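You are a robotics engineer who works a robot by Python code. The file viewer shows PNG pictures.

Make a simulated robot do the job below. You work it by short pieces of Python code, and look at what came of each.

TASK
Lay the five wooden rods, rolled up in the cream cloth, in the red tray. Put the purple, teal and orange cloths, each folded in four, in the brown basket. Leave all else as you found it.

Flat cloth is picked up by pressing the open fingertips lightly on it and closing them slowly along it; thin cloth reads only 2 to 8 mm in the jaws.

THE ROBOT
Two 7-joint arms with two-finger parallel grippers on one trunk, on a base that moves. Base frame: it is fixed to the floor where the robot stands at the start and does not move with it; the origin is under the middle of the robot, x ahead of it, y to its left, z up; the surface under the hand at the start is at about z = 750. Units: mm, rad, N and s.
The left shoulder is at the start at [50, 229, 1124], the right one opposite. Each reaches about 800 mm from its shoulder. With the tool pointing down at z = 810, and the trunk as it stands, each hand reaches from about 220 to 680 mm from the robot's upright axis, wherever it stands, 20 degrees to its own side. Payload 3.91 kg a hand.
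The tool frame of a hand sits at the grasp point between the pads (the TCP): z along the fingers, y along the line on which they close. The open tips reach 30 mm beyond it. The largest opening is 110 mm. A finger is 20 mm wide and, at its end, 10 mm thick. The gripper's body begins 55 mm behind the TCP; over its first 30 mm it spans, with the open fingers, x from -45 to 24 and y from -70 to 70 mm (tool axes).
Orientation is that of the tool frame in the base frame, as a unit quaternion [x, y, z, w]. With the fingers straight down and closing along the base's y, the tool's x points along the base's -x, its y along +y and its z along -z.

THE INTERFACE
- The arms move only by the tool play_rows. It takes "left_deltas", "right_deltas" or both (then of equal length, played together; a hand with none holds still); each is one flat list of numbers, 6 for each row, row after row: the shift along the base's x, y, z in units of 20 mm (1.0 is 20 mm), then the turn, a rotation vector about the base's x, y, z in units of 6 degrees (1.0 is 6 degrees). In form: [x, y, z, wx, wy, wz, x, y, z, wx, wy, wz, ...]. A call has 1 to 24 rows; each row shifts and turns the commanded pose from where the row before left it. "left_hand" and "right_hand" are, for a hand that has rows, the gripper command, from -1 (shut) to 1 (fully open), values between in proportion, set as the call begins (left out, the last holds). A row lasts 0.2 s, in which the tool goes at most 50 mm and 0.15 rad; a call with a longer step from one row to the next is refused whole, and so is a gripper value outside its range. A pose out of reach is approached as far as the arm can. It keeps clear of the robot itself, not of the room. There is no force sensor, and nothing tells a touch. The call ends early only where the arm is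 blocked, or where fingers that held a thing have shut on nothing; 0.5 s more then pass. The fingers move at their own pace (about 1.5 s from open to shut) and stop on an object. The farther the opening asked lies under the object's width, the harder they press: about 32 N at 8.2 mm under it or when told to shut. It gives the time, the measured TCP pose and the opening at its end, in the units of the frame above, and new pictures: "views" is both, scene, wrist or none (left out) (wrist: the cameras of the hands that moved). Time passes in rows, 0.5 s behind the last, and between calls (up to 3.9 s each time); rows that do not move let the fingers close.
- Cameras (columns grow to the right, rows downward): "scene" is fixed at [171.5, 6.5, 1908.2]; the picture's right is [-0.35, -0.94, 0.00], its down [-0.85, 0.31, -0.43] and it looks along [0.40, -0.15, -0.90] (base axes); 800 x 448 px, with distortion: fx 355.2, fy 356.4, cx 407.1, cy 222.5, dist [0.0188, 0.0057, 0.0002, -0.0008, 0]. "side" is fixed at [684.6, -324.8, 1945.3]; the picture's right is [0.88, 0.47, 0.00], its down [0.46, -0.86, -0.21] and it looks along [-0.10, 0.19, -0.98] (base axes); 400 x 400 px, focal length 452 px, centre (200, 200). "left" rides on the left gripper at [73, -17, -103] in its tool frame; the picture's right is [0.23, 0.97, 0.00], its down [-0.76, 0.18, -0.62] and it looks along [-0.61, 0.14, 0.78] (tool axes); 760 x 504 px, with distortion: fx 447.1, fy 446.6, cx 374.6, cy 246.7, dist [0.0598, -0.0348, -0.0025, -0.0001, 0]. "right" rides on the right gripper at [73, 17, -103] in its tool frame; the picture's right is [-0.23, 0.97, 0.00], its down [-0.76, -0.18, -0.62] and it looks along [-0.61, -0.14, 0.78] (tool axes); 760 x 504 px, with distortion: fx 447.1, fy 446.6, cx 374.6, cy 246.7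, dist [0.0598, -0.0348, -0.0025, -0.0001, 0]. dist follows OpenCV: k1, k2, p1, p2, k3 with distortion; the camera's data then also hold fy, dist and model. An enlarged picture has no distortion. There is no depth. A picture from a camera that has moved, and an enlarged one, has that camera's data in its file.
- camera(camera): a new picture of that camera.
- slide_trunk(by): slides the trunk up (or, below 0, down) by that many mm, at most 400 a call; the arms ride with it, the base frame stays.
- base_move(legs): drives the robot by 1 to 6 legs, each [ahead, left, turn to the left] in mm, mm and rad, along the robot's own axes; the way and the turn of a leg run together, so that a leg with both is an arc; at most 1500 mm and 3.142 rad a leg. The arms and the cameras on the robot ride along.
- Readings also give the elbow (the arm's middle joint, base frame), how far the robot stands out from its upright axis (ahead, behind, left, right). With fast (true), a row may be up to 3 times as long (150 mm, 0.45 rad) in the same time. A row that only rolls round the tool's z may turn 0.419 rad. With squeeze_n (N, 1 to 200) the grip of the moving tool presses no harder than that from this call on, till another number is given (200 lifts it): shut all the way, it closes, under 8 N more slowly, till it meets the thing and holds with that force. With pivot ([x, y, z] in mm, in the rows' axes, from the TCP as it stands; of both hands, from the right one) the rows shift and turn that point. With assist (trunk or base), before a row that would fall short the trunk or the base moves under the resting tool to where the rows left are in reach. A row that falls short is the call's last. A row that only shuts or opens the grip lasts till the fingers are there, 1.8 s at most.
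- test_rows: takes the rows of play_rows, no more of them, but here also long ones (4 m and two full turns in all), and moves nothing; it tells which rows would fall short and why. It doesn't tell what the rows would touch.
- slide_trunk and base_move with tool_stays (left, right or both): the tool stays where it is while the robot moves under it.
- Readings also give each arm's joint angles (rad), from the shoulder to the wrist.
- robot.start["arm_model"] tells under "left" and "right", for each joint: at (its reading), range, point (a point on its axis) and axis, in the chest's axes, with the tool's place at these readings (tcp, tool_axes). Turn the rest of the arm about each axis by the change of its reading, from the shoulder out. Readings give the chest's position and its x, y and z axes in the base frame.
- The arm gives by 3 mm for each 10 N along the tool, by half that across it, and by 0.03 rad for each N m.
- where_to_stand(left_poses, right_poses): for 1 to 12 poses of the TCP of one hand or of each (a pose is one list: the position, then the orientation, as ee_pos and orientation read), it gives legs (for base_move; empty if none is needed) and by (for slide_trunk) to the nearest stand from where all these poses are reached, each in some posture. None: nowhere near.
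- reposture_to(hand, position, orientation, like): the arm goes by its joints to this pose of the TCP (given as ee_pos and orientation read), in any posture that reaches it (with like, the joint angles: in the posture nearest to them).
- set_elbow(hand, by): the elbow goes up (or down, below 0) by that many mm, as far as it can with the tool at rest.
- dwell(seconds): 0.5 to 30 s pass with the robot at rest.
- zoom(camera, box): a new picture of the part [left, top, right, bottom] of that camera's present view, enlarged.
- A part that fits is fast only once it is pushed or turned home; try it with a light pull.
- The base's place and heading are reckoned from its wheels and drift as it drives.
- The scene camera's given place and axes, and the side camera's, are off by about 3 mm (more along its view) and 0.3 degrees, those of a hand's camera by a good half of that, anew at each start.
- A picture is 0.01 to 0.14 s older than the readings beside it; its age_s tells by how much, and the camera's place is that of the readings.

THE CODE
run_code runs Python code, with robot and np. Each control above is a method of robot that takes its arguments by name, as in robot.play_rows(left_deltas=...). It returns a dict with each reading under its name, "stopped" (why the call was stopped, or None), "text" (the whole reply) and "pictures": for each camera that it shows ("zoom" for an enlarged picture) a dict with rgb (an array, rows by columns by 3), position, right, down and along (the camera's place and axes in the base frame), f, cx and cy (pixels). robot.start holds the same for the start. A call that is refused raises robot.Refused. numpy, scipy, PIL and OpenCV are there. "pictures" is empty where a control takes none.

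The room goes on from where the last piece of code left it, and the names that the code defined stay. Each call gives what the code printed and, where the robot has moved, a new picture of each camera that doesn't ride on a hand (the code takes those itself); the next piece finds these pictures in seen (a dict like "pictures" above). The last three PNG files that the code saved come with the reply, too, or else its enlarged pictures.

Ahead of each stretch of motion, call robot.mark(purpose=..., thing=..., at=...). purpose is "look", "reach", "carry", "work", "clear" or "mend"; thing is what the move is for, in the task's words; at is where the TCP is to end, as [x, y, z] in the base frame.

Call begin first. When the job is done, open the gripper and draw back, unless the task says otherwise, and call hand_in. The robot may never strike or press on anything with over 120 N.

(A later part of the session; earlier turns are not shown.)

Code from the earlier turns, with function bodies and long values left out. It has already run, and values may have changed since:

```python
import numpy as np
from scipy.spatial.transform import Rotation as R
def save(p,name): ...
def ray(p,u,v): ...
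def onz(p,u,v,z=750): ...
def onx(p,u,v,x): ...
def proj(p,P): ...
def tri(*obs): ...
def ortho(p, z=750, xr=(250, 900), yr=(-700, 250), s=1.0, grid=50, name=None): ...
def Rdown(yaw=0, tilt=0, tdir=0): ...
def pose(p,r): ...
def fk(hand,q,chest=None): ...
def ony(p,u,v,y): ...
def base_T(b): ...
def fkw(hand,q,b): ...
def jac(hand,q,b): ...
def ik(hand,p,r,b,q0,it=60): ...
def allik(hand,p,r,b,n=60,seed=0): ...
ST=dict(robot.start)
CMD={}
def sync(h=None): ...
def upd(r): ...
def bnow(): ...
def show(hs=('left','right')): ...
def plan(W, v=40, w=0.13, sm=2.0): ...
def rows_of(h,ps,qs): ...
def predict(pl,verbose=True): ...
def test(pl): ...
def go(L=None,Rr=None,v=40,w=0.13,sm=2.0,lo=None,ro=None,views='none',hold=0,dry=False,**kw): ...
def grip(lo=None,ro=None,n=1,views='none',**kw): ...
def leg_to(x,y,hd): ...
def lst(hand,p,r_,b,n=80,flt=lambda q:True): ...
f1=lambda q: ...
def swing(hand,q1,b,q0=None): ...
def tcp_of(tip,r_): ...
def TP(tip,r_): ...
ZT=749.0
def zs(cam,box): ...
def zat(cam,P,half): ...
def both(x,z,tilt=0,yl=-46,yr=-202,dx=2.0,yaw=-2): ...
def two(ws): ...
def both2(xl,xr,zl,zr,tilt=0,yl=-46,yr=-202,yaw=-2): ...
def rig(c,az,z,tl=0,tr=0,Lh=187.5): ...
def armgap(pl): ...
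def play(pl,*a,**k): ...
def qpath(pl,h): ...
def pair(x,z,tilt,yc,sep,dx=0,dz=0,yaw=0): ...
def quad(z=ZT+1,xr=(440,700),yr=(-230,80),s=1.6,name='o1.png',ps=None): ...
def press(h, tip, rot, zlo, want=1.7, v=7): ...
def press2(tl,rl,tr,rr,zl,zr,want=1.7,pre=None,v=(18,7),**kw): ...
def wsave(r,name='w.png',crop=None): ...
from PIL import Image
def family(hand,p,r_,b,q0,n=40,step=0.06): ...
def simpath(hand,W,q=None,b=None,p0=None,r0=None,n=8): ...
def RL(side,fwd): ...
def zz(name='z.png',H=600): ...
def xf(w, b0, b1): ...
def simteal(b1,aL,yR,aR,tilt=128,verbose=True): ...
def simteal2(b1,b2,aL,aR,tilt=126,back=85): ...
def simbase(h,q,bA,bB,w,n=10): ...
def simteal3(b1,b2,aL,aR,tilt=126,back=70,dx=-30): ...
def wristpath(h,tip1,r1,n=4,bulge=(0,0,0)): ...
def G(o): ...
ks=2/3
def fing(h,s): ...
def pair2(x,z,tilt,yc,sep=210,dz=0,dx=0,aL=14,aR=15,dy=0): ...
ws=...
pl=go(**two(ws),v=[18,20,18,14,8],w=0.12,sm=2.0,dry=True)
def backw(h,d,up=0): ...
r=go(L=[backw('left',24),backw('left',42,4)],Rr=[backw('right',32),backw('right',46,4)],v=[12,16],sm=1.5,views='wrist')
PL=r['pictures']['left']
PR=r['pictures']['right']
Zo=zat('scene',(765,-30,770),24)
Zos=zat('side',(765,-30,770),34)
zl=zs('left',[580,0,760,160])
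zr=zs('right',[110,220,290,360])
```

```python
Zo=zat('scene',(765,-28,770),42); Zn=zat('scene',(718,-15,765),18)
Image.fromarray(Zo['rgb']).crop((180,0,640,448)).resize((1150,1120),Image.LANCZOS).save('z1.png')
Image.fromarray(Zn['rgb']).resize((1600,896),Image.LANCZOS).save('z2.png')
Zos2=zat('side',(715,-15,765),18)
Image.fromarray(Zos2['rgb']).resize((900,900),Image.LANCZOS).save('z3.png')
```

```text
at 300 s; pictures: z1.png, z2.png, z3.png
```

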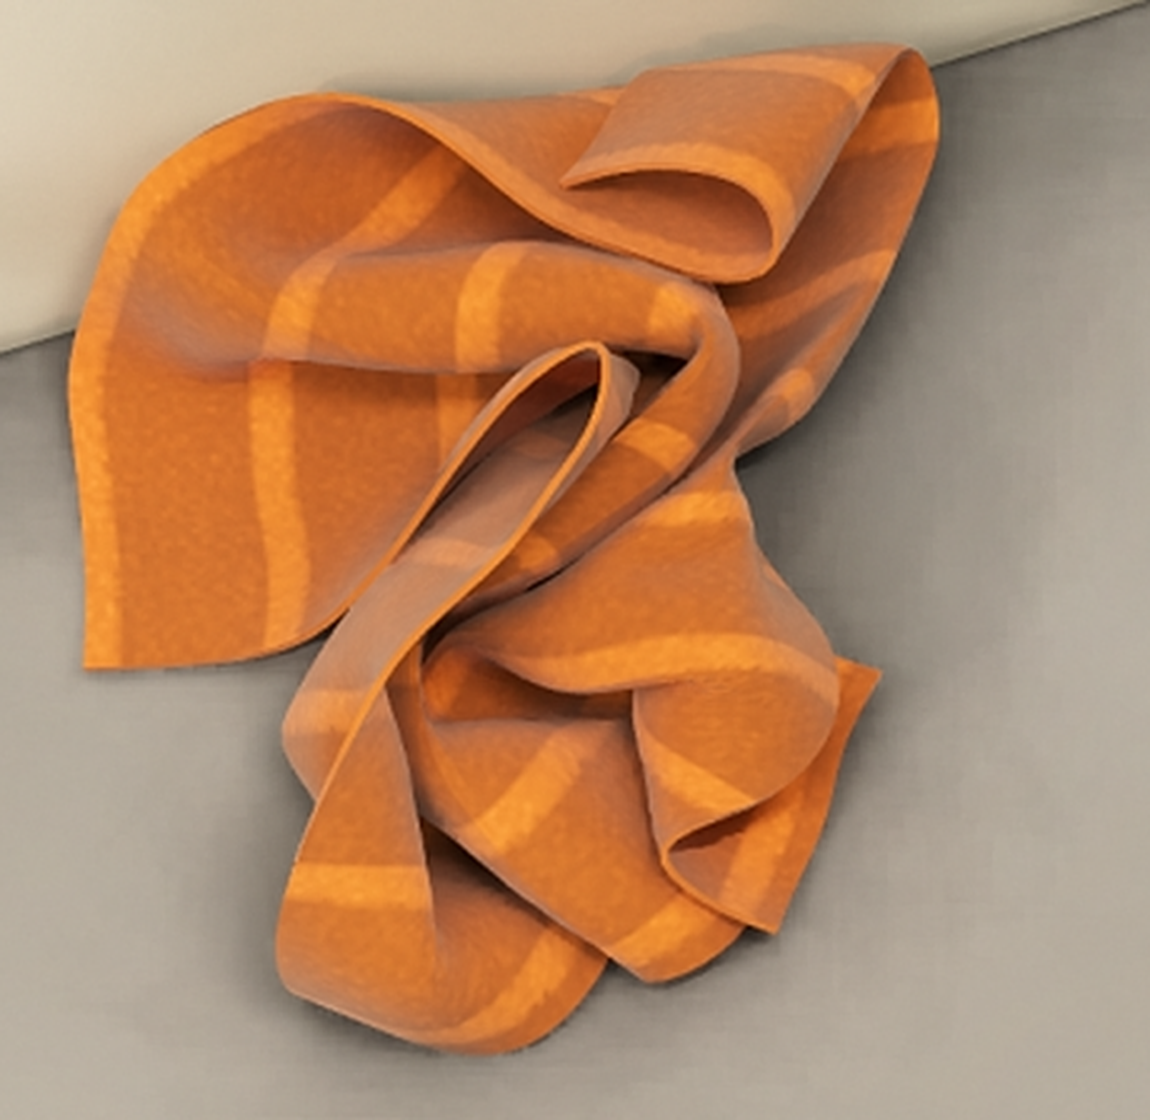

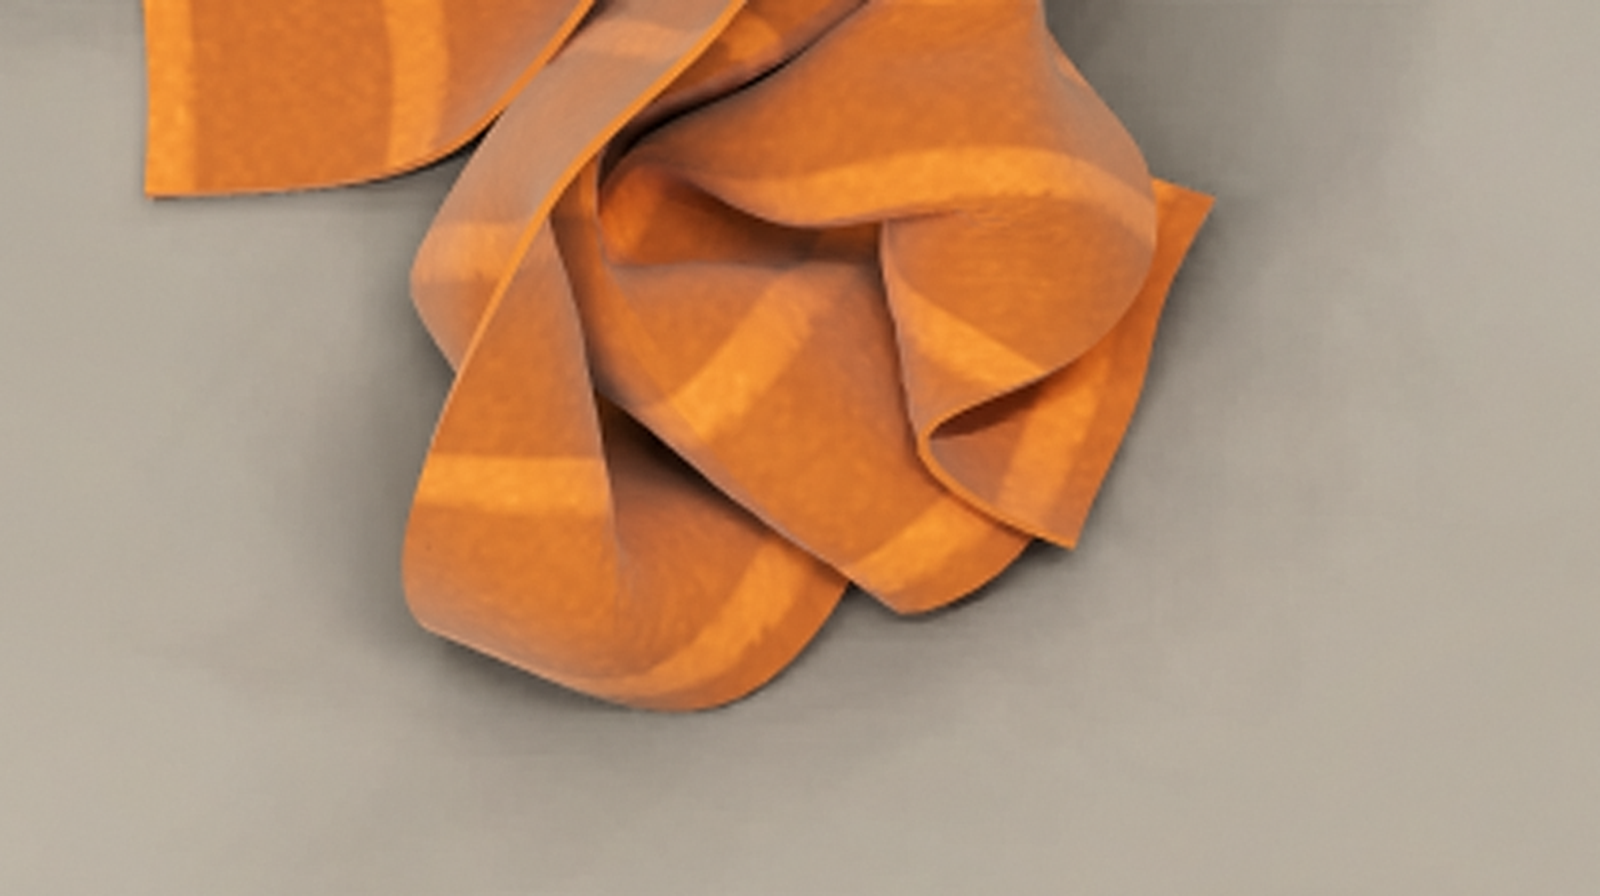

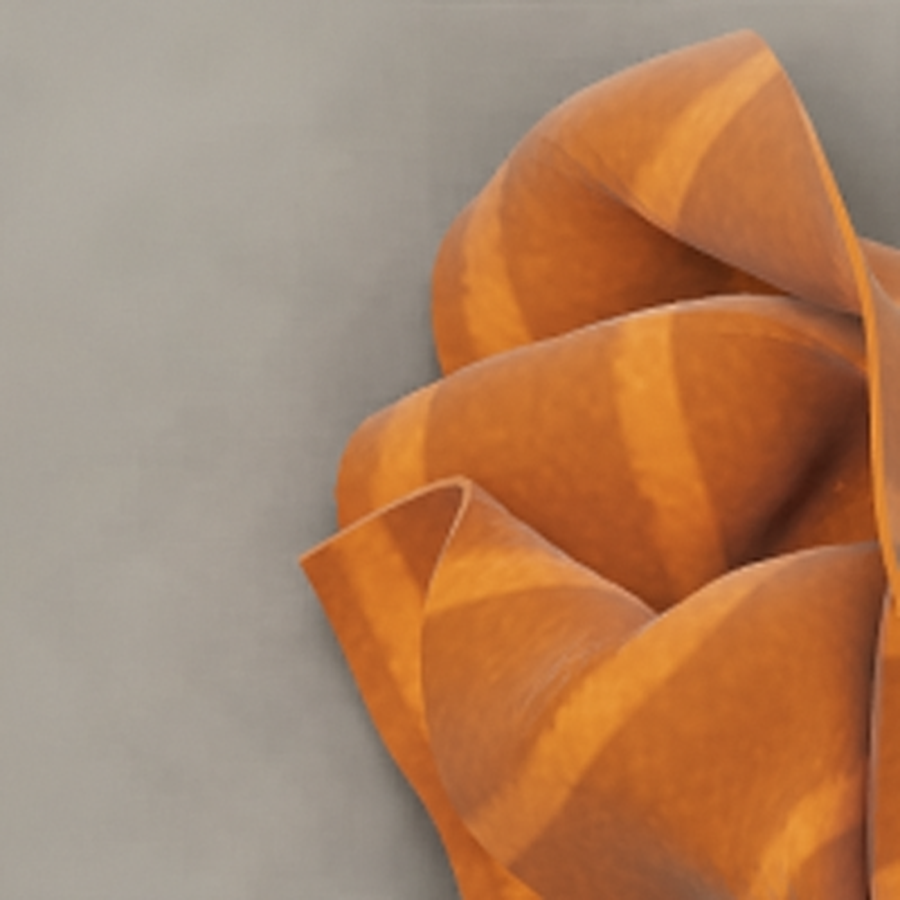

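```python
print(Zn['rgb'].shape,Zos2['rgb'].shape,zl['rgb'].shape,zr['rgb'].shape)
sn=lambda u,v:(Zn,u/2,v/2); ss=lambda u,v:(Zos2,u*400/900,v*400/900); sl_=lambda u,v:(zl,u,v); sr_=lambda u,v:(zr,u-760,v)
print('C2',tri(sn(425,627),sl_(450,33)),tri(sn(425,627),ss(750,30)))
print('C3',tri(sn(1075,548),sl_(225,338)),tri(sn(1075,548),ss(300,560)))
print('C3 loop',tri(sn(922,445),ss(465,482)))
print('fold pt',tri(sn(1214,198),sl_(252,403)))
so=lambda u,v:(Zo,180+u/2.5,v/2.5)
print('C1',onz(*so(85,668),750).round(1), tri(so(85,668),(Zos,711*400/900,166*400/900)))
for P in [tri(sn(1075,548),sl_(225,338))[0],tri(sn(425,627),sl_(450,33))[0]]:
    print(P,'in right zoom',np.array(proj(zr,P)).round(0)+[760,0],'left',np.array(proj(zl,P)).round(0))
```

```text
(448, 800, 3) (400, 400, 3) (505, 760, 3) (505, 760, 3)
C2 (array([723. ,  31. , 745.7]), [0.1, 0.1]) (array([717.5,  35.3, 765.4]), [6.0, 6.0])
C3 (array([704.6, -39.7, 751.5]), [0.4, 0.4]) (array([702.3, -36.6, 761. ]), [3.7, 3.7])
C3 loop (array([713.7, -24.1, 774.5]), [3.6, 3.6])
fold pt (array([738.9, -66.6, 755.9]), [1.1, 1.1])
C1 [783.3  45.5 750. ] (array([783.4,  48.5, 755. ]), [4.0, 4.0])
[704.6 -39.7 751.5] in right zoom [1306.  323.] left [224. 339.]
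[723.   31.  745.7] in right zoom [1372.  516.] left [449.  33.]
at 300 s; pictures: none, as the robot has not moved
```

```python
rP=Rdown(-3)
robot.mark(purpose='reach',thing='teal cloth',at=[513,-90,780])
Rw=[TP([492,-135,800],R.from_rotvec(0.5*(rP*CMD['right'][1].inv()).as_rotvec())*CMD['right'][1]),TP([513,-90,774],rP)]
pl=go(Rr=Rw,v=30,w=0.14,dry=True); print(armgap(pl))
r=play(pl,None,60,'wrist',guard=-480)
show(('right',))
PR=r['pictures']['right']
ortho(PR,z=752,xr=(420,630),yr=(-250,60),s=3.0,grid=25,name='o1.png')
save(PR,'w.png')
print('fingers',fing('right',1),fing('right',-1),[np.round(proj(PR,fing('right',s))) for s in (1,-1)])
```

```text
pred right rows 14 q [ 1.36 -0.1  -1.68  0.8   1.48 -1.37  0.72] elbow [ 270. -255. 1056.] min y -356.0 max err 0.0
test: every row is in reach
[199. 192. 185. 181. 179. 179. 180. 182. 185. 188. 191. 194. 196. 197.]
right [512.8 -89.5 803.8] err [-0.2  0.5 -0.2] rot err [ 0.1 -0.  -0.2] open 60.0 elbow [268.9, -255.1, 1056.0] q [ 1.36 -0.1  -1.67  0.8   1.47 -1.37  0.72]
t 303.4 base [-20.1, 9.5, -0.265] chest [-22.2, 6.1, 1123.5] stopped None
fingers [514.48 -59.49 773.86] [ 511.12 -119.39  773.74] [array([469., 153.]), array([294., 190.])]
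at 303 s; pictures: scene, side, o1.png, w.png
```

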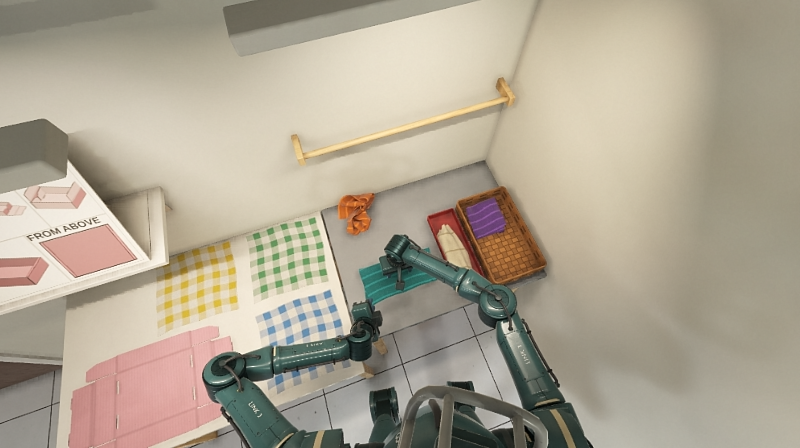

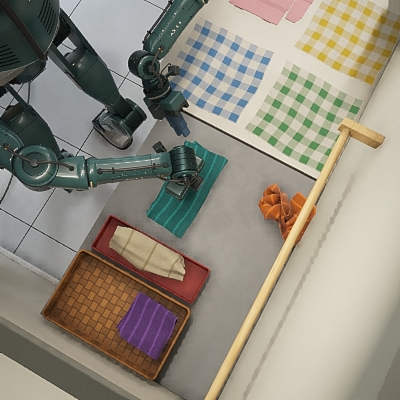

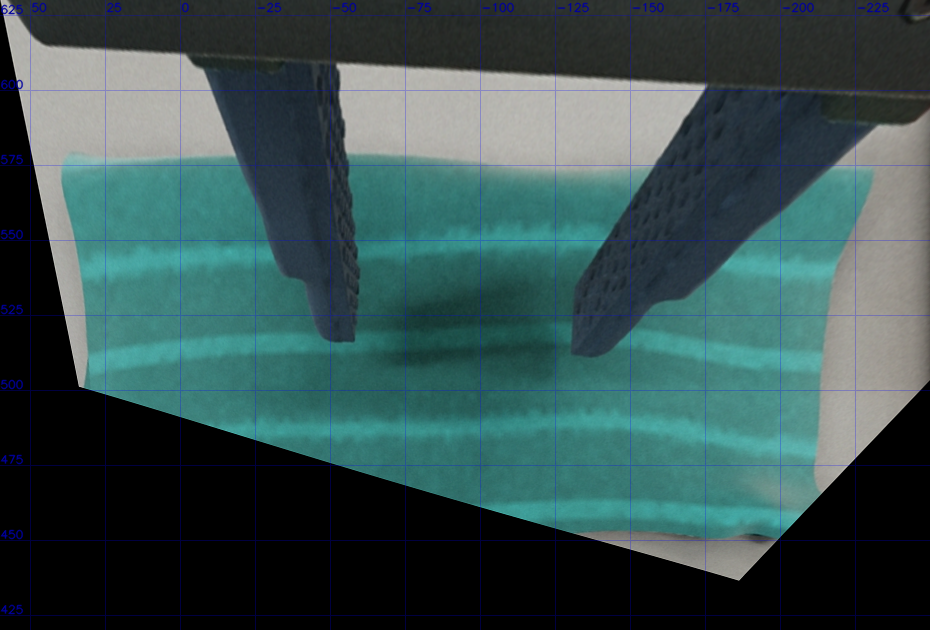

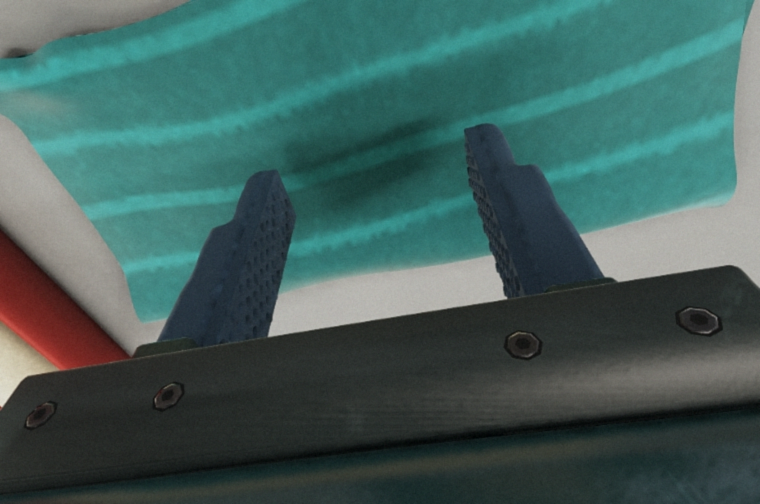

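```python
e0=ST['right_ee_pos'][2]-CMD['right'][0][2]
go(Rr=[TP([513,-90.2,761],rP),TP([513,-90.2,749.0],rP)],v=[10,7],sm=1.2)
print('e0',e0,'give',ST['right_ee_pos'][2]-CMD['right'][0][2]-min(e0,0), ST['right_ee_pos'])
show(('right',))
```

```text
e0 -0.20000000000004547 give 1.5 [512.8, -90.3, 780.3]
right [512.8 -90.3 780.3] err [-0.2 -0.1  1.3] rot err [-0.1 -0.1 -0.1] open 59.8 elbow [267.0, -246.9, 1043.1] q [ 1.31 -0.13 -1.68  0.74  1.45 -1.33  0.69]
t 304.8 base [-20.1, 9.5, -0.265] chest [-22.4, 6.1, 1123.5] stopped None
at 305 s; pictures: scene, side
```

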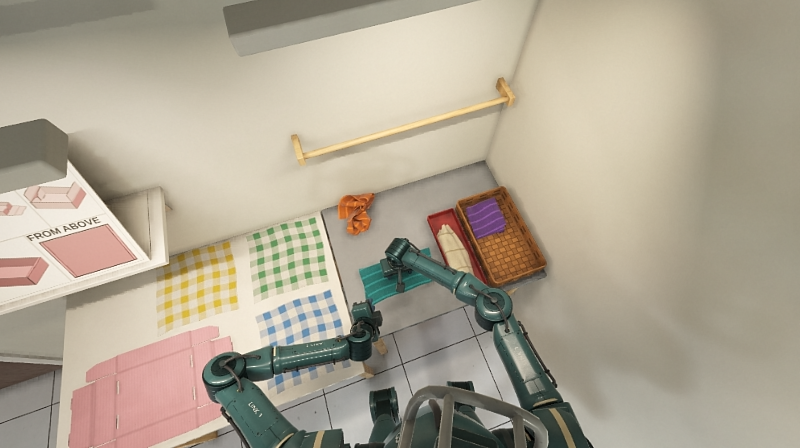

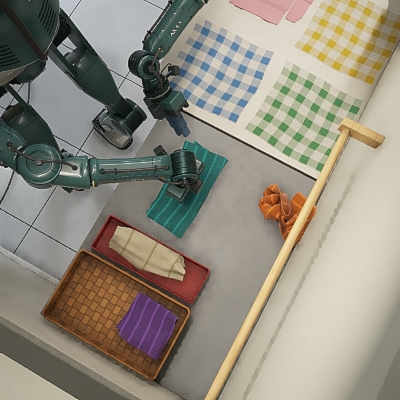

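```python
go(Rr=[TP([513,-90.2,748.5],rP)],v=6,sm=.5)
r=grip(ro=0,squeeze_n=7.5)
print(ST['right_opening'],ST['time'])
r=grip(ro=0,squeeze_n=28,views='wrist')
show(('right',))
PR=r['pictures']['right']; save(PR,'w.png')
```

```text
3.8 309.9
right [513.3 -90.  780.4] err [0.3 0.2 1.9] rot err [ 0.1 -0.2 -0.2] open 3.1 elbow [267.1, -247.1, 1042.0] q [ 1.31 -0.13 -1.67  0.74  1.44 -1.33  0.69]
t 310.4 base [-20.1, 9.5, -0.265] chest [-22.6, 6.0, 1123.5] stopped None
at 310 s; pictures: scene, side, w.png
```

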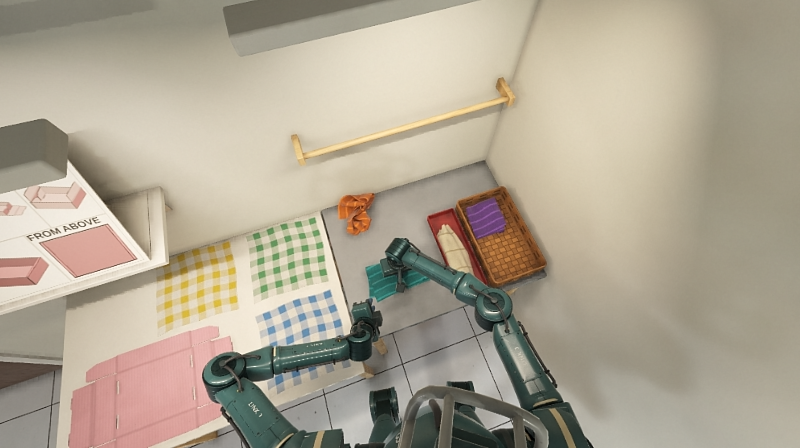

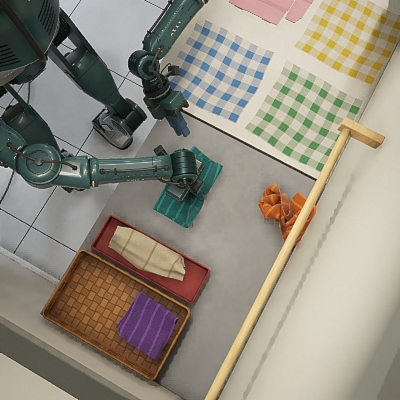

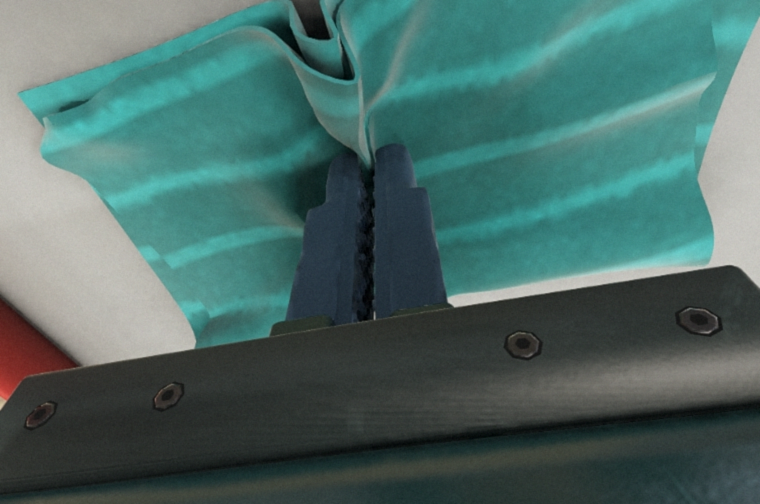

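```python
robot.mark(purpose='work',thing='teal cloth (second fold)',at=[513,-90,900])
r=go(Rr=[TP([513,-90.2,785],rP)],v=12,sm=1.0,views='wrist')
show(('right',))
PR=r['pictures']['right']; PL=robot.camera(camera='left')['pictures']['left']
Image.fromarray(np.hstack([PL['rgb'],PR['rgb']])).save('w.png')
Zt=zat('scene',(505,-90,765),50); Zs=zat('side',(513,-90,770),55); zz()
```

```text
right [513.3 -90.4 815.1] err [ 0.3 -0.2  0.1] rot err [ 0.2 -0.1 -0.3] open 3.1 elbow [270.0, -259.0, 1062.9] q [ 1.38 -0.09 -1.67  0.83  1.49 -1.38  0.73]
t 311.8 base [-20.1, 9.5, -0.265] chest [-22.2, 6.1, 1123.4] stopped None
scales [0.7466666666666667, 0.6666666666666666] split at 1071
at 312 s; pictures: scene, side, w.png, z.png
```

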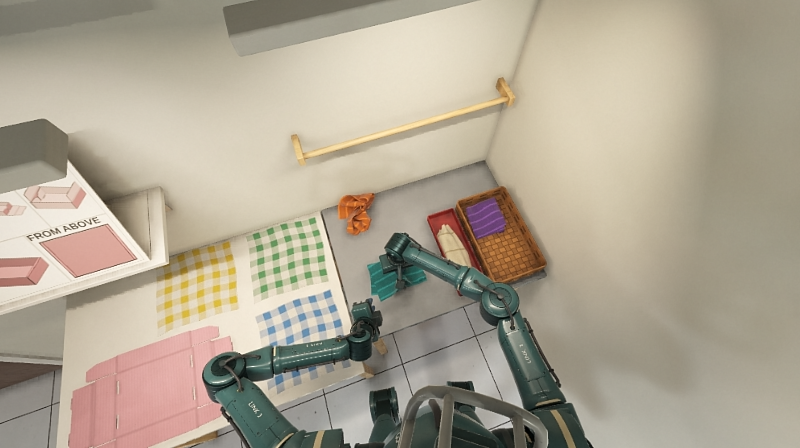

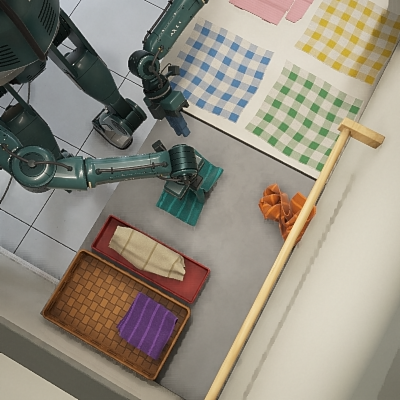

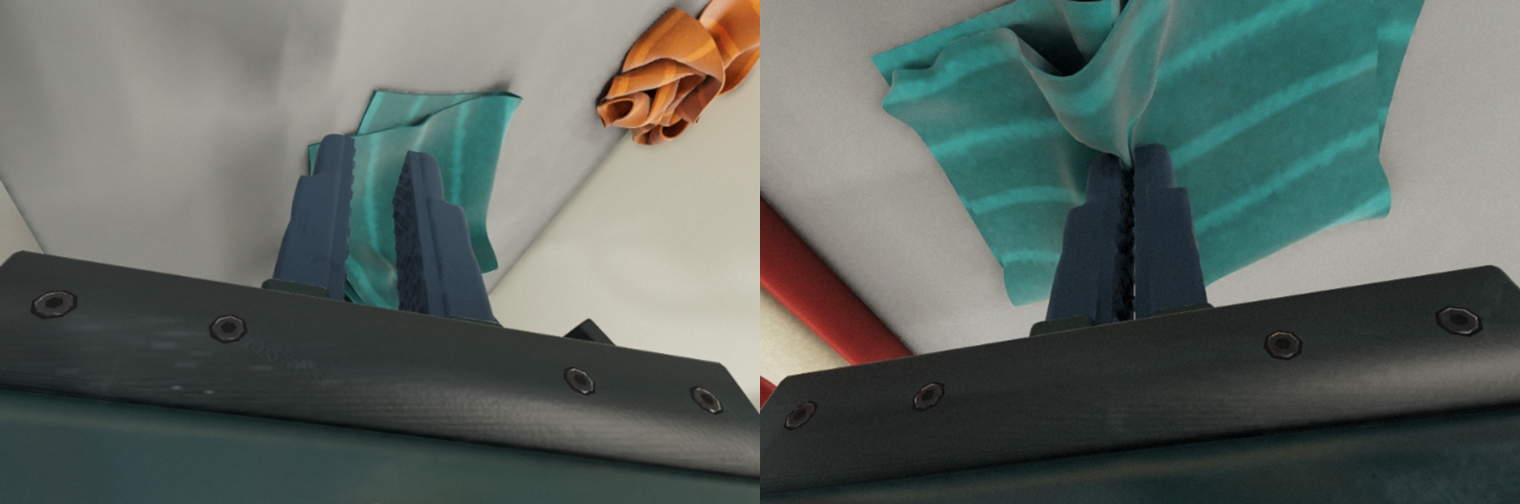

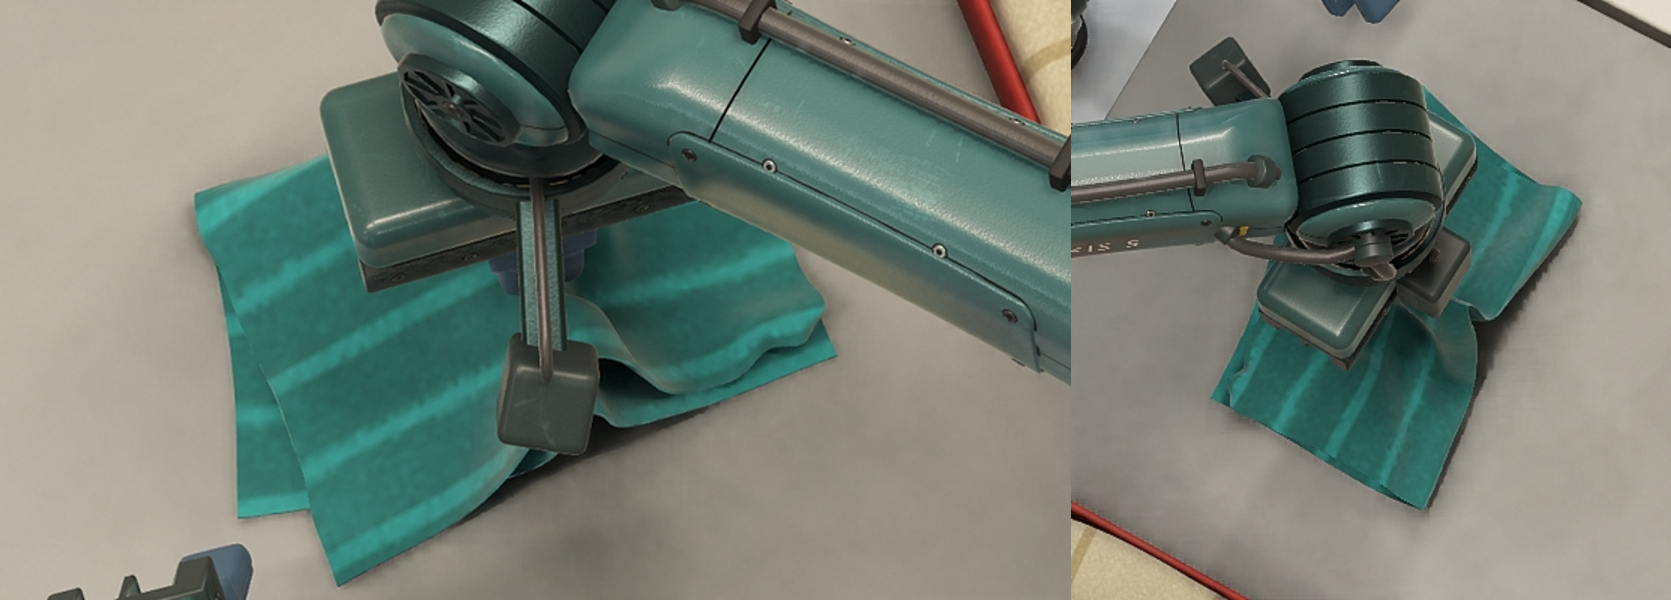

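```python
k=0.746667
for n_,(u,v) in dict(topL=(338,585),botL=(238,517),farL=(196,193),botR=(836,356),topR=(822,308)).items(): print(n_,onz(Zt,u*k,v*k,751).round(0))
print('farR',onz(Zs,(1427-1071)*ks,510*ks,752).round(0))
z1=zs('right',[230,0,450,200]); z2=zs('left',[290,60,540,320])
Image.fromarray(np.hstack([z2['rgb'],z1['rgb']])).save('z.png')
Zt2=zat('scene',(465,-90,765),20); save(Zt2,'z2.png')
print(PL['position'])
```

```text
topL [447.  -3. 751.]
botL [478.  19. 751.]
farL [581.  -0. 751.]
botR [ 461. -172.  751.]
topR [ 477. -173.  751.]
farR [ 584. -164.  752.]
[359.1 133.5 874. ]
at 312 s; pictures: z.png, z2.png
```

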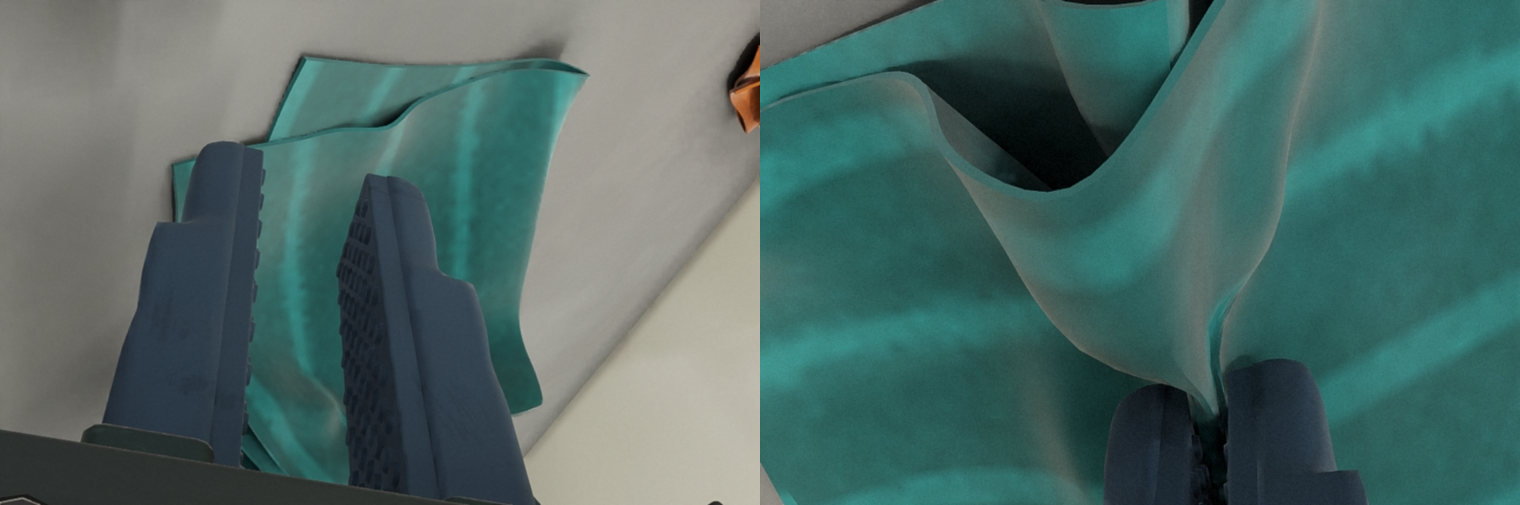

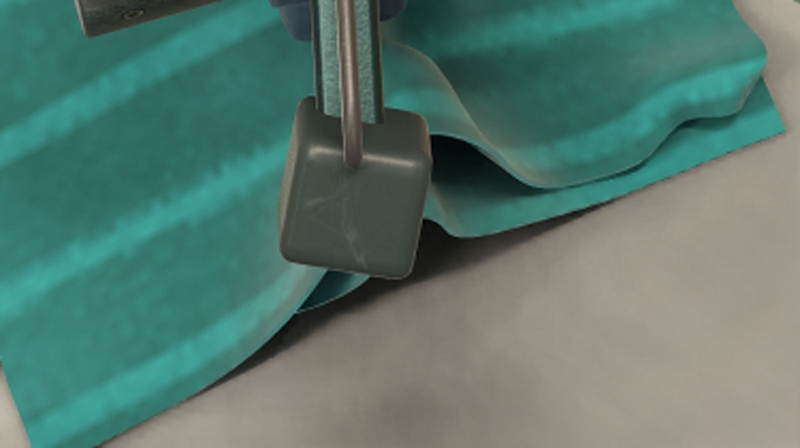

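```python
P0=dict(PR); P0['position']=np.array(PR['position'])-[0,0,34.7]
print('after closing: botR',onz(P0,20,94,750).round(0),'topR',onz(P0,42,152,755).round(0),'bot left edge',onz(P0,755,12,750).round(0),'top left edge',onz(P0,712,20,752).round(0),'farL',onz(P0,710,262,758).round(0),'farR',onz(P0,195,345,758).round(0))
print('now          : botR',onz(PR,112,57,750).round(0),'topR',onz(PR,122,102,755).round(0),'bot left edge',onz(PR,662,5,750).round(0),'top left edge',onz(PR,619,15,752).round(0),'farL',onz(PR,628,214,758).round(0),'farR',onz(PR,252,305,758).round(0))
Zs2=zat('side',(560,-90,765),25); Image.fromarray(Zs2['rgb']).resize((800,800),Image.LANCZOS).save('z.png')
```

```text
after closing: botR [ 459. -184.  750.] topR [ 475. -187.  755.] bot left edge [497.  19. 750.] top left edge [495.   7. 752.] farL [580.  16. 758.] farR [ 568. -188.  758.]
now          : botR [ 462. -173.  750.] topR [ 476. -176.  755.] bot left edge [500.  12. 750.] top left edge [498.  -2. 752.] farL [578.   3. 758.] farR [ 583. -177.  758.]
at 312 s; pictures: z.png
```

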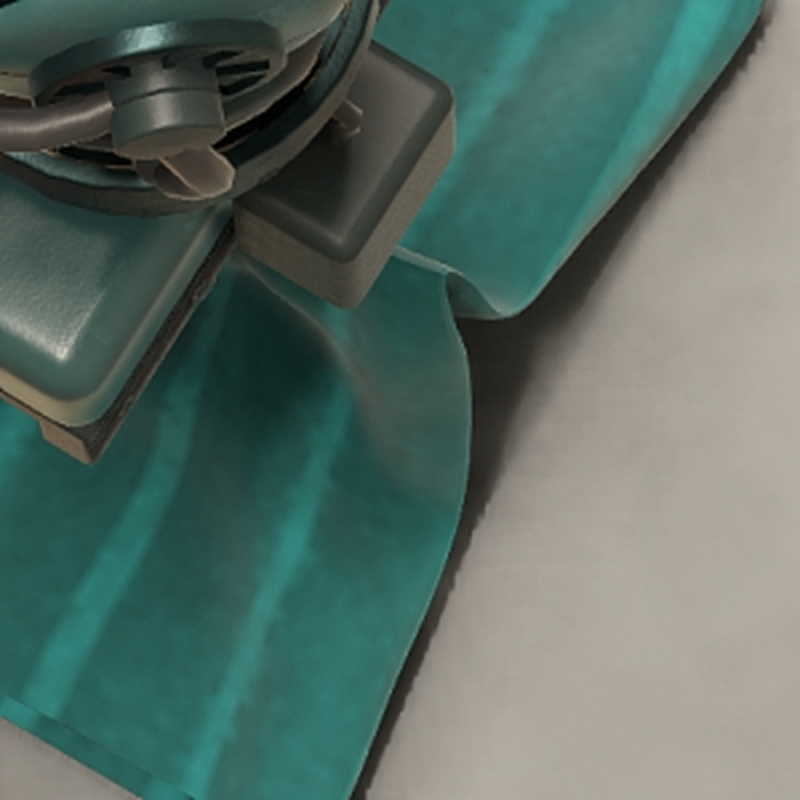

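```python
for z in (755,765,775,785,795): print(z,[np.round(np.array(proj(z1,np.array([x,-90.,z])))+[760,0]) for x in (455,470,485,503)])
print('ridge top at jaws',onx(z1,1212-760,420,503).round(1))
# bottom near edge, right-hand side: scene vs wrist
for (u,v) in [(425,218),(460,237),(600,203)]:
    print((u,v),[(z,np.round(proj(PR,onz(Zt2,u,v,z))).tolist()) for z in (752,762,772,782)])
for (u,v) in [(430,135),(540,187)]:
    print('top',(u,v),[(z,np.round(proj(PR,onz(Zt2,u,v,z))).tolist()) for z in (762,772,782,792)])
Image.fromarray(PR['rgb']).crop((80,0,480,200)).resize((1600,800),Image.LANCZOS).save('w.png')
```

```text
755 [array([1101., -100.]), array([1142.,   31.]), array([1178.,  147.]), array([1216.,  270.])]
765 [array([1094.,  -88.]), array([1138.,   49.]), array([1176.,  171.]), array([1216.,  298.])]
775 [array([1086.,  -75.]), array([1133.,   70.]), array([1173.,  196.]), array([1216.,  329.])]
785 [array([1077.,  -60.]), array([1127.,   93.]), array([1170.,  225.]), array([1215.,  362.])]
795 [array([1066.,  -43.]), array([1121.,  119.]), array([1167.,  258.]), array([1215.,  400.])]
ridge top at jaws [503.  -90.3 799.7]
(425, 218) [(752, [328.0, 14.0]), (762, [325.0, 12.0]), (772, [322.0, 9.0]), (782, [319.0, 6.0])]
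(460, 237) [(752, [305.0, -1.0]), (762, [301.0, -5.0]), (772, [297.0, -9.0]), (782, [291.0, -13.0])]
(600, 203) [(752, [218.0, 16.0]), (762, [209.0, 14.0]), (772, [198.0, 11.0]), (782, [186.0, 8.0])]
top (430, 135) [(762, [323.0, 70.0]), (772, [320.0, 71.0]), (782, [316.0, 72.0]), (792, [312.0, 73.0])]
top (540, 187) [(762, [250.0, 29.0]), (772, [243.0, 27.0]), (782, [234.0, 25.0]), (792, [224.0, 23.0])]
at 312 s; pictures: w.png
```

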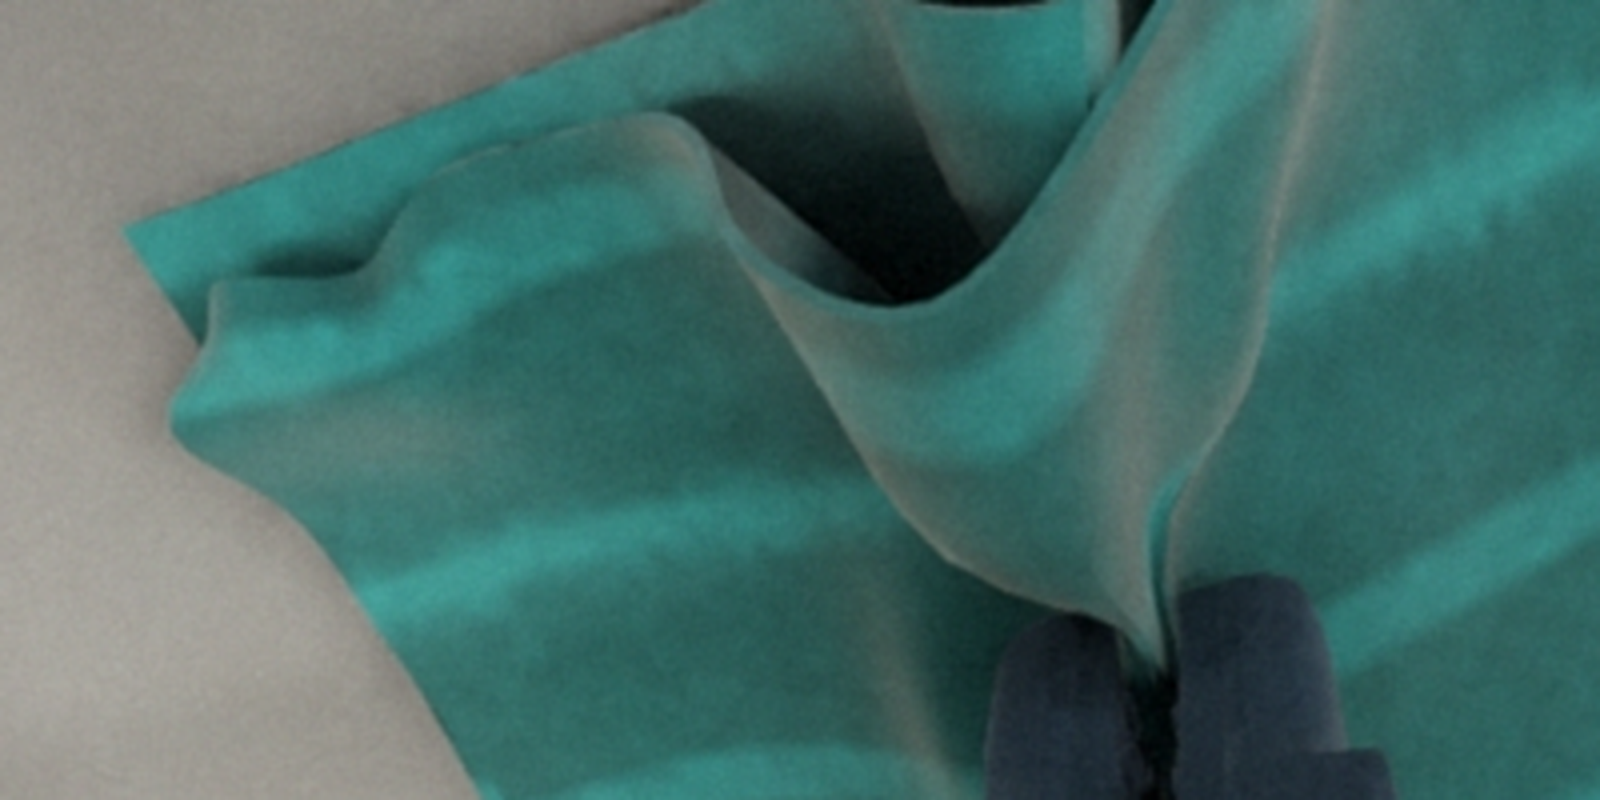

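```python
for P in [(460,-90,752),(460,-90,785),(460,-60,752),(460,-130,752),(513,-90,790)]: print(P,np.round(proj(PL,np.array(P,float))))
print(CMD['left'][1].as_matrix(), ST['left_joint angles'])
```

```text
(460, -90, 752) [316. 259.]
(460, -90, 785) [345. 301.]
(460, -60, 752) [322. 228.]
(460, -130, 752) [309. 292.]
(513, -90, 790) [419. 273.]
[[ 0.15  0.79  0.6 ]
 [ 0.97  0.   -0.24]
 [-0.19  0.62 -0.76]] [1.216, 0.85, -1.796, 2.232, 0.351, -1.25, 0.276]
at 312 s; pictures: none, as the robot has not moved
```

```python
robot.mark(purpose='look',thing='teal cloth (are both layers held)',at=[float(x) for x in CMD['left'][0]])
r=grip(lo=50,views='wrist')
PL=r['pictures']['left']; save(PL,'w.png')
z2=zs('left',[260,180,460,320]); save(z2,'z.png')
show()
```

```text
left [423.7  39.5 820.3] err [-0.3  0.1  0.2] rot err [ 0.   0.1 -0.1] open 49.9 elbow [339.1, 375.0, 1043.2] q [ 1.22  0.85 -1.8   2.23  0.35 -1.25  0.28]
right [513.3 -90.5 815.2] err [ 0.3 -0.3  0.2] rot err [ 0.2 -0.1 -0.2] open 3.1 elbow [270.0, -259.0, 1062.9] q [ 1.38 -0.09 -1.67  0.83  1.49 -1.38  0.73]
t 312.6 base [-20.1, 9.5, -0.265] chest [-22.2, 6.0, 1123.4] stopped None
at 313 s; pictures: scene, side, w.png, z.png
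```

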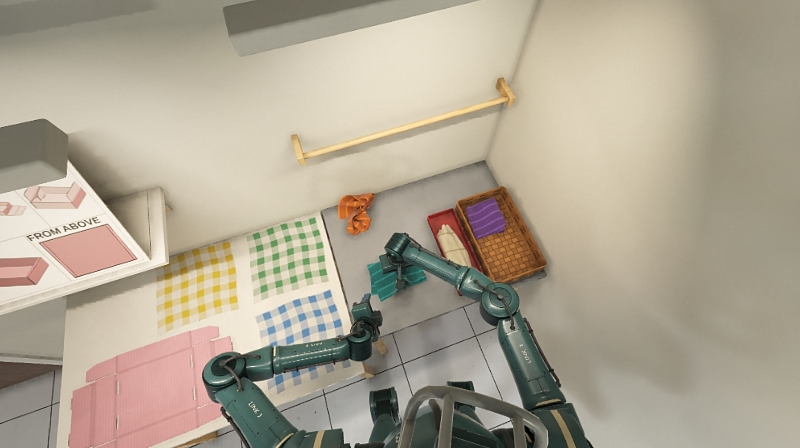

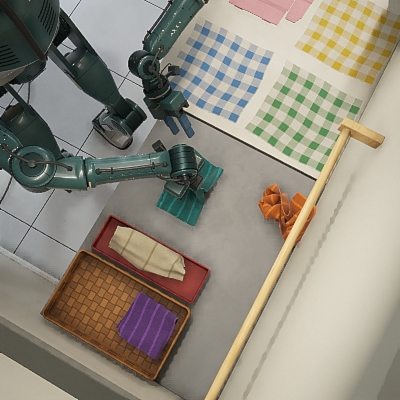

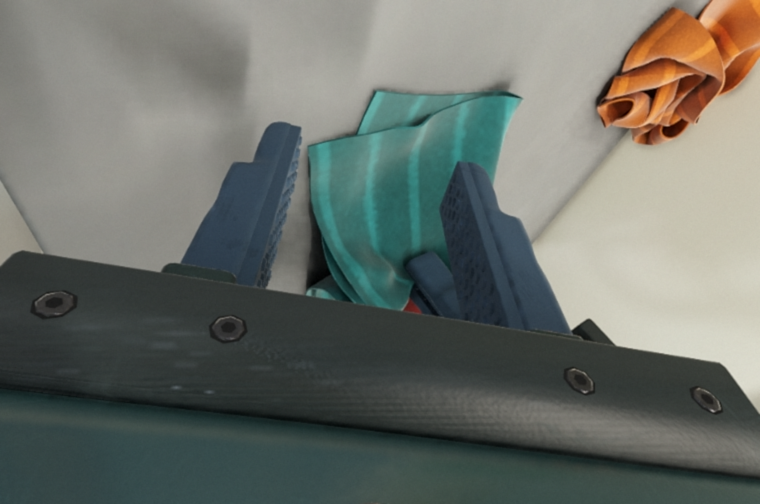

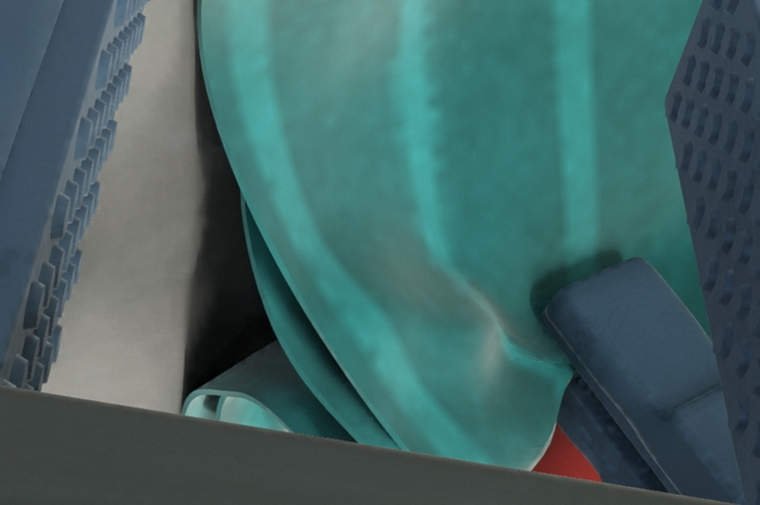

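```python
for nm,pts in (('bot',[(243,205),(265,310),(310,385),(357,440),(185,405),(230,392),(290,430)]),('top',[(200,50),(243,205),(300,315),(405,450)])):
    for x in (455,465,472): print(nm,x,[onx(z2,u,v,x).round(0)[1:].tolist() for u,v in pts])
print(tri((z2,243,205),(Zt2,297,313)), tri((z2,265,310),(Zt2,368,280)))
print(tri((z2,230,392),(Zt2,440,228)), tri((z2,185,405),(Zt2,462,237)))
```

```text
bot 455 [[-57.0, 759.0], [-71.0, 770.0], [-73.0, 783.0], [-70.0, 796.0], [-122.0, 755.0], [-101.0, 766.0], [-89.0, 782.0]]
bot 465 [[-76.0, 747.0], [-92.0, 759.0], [-94.0, 774.0], [-91.0, 788.0], [-149.0, 743.0], [-125.0, 755.0], [-112.0, 772.0]]
bot 472 [[-90.0, 739.0], [-107.0, 751.0], [-110.0, 767.0], [-106.0, 782.0], [-167.0, 734.0], [-142.0, 747.0], [-128.0, 766.0]]
top 455 [[-39.0, 743.0], [-57.0, 759.0], [-62.0, 777.0], [-59.0, 804.0]]
top 465 [[-57.0, 729.0], [-76.0, 747.0], [-82.0, 767.0], [-79.0, 797.0]]
top 472 [[-70.0, 720.0], [-90.0, 739.0], [-97.0, 760.0], [-93.0, 792.0]]
(array([458.7, -62.9, 755.7]), [0.5, 0.5]) (array([458.1, -77.9, 766.1]), [0.1, 0.1])
(array([458.1, -96.5, 768.4]), [4.5, 4.5]) (array([ 453.6, -100.6,  765.5]), [6.4, 6.4])
at 313 s; pictures: none, as the robot has not moved
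```

```python
robot.mark(purpose='work',thing='teal cloth (second fold)',at=[513,-90,900])
r=go(Rr=[TP([513,-90.2,822],rP)],v=14,sm=1.0,views='wrist')
show(('right',))
PR=r['pictures']['right']; PL=robot.camera(camera='left')['pictures']['left']
Image.fromarray(np.hstack([PL['rgb'],PR['rgb']])).save('w.png')
Zt=zat('scene',(505,-90,765),50); Zs=zat('side',(513,-90,770),55); zz()
```

```text
right [513.2 -90.5 852.8] err [ 0.2 -0.3  0.8] rot err [ 0.1 -0.1 -0.3] open 3.1 elbow [272.3, -266.8, 1081.1] q [ 1.44 -0.07 -1.63  0.88  1.5  -1.44  0.76]
t 313.8 base [-20.1, 9.5, -0.265] chest [-22.2, 6.0, 1123.4] stopped None
scales [0.7466666666666667, 0.6666666666666666] split at 1071
at 314 s; pictures: scene, side, w.png, z.png
```

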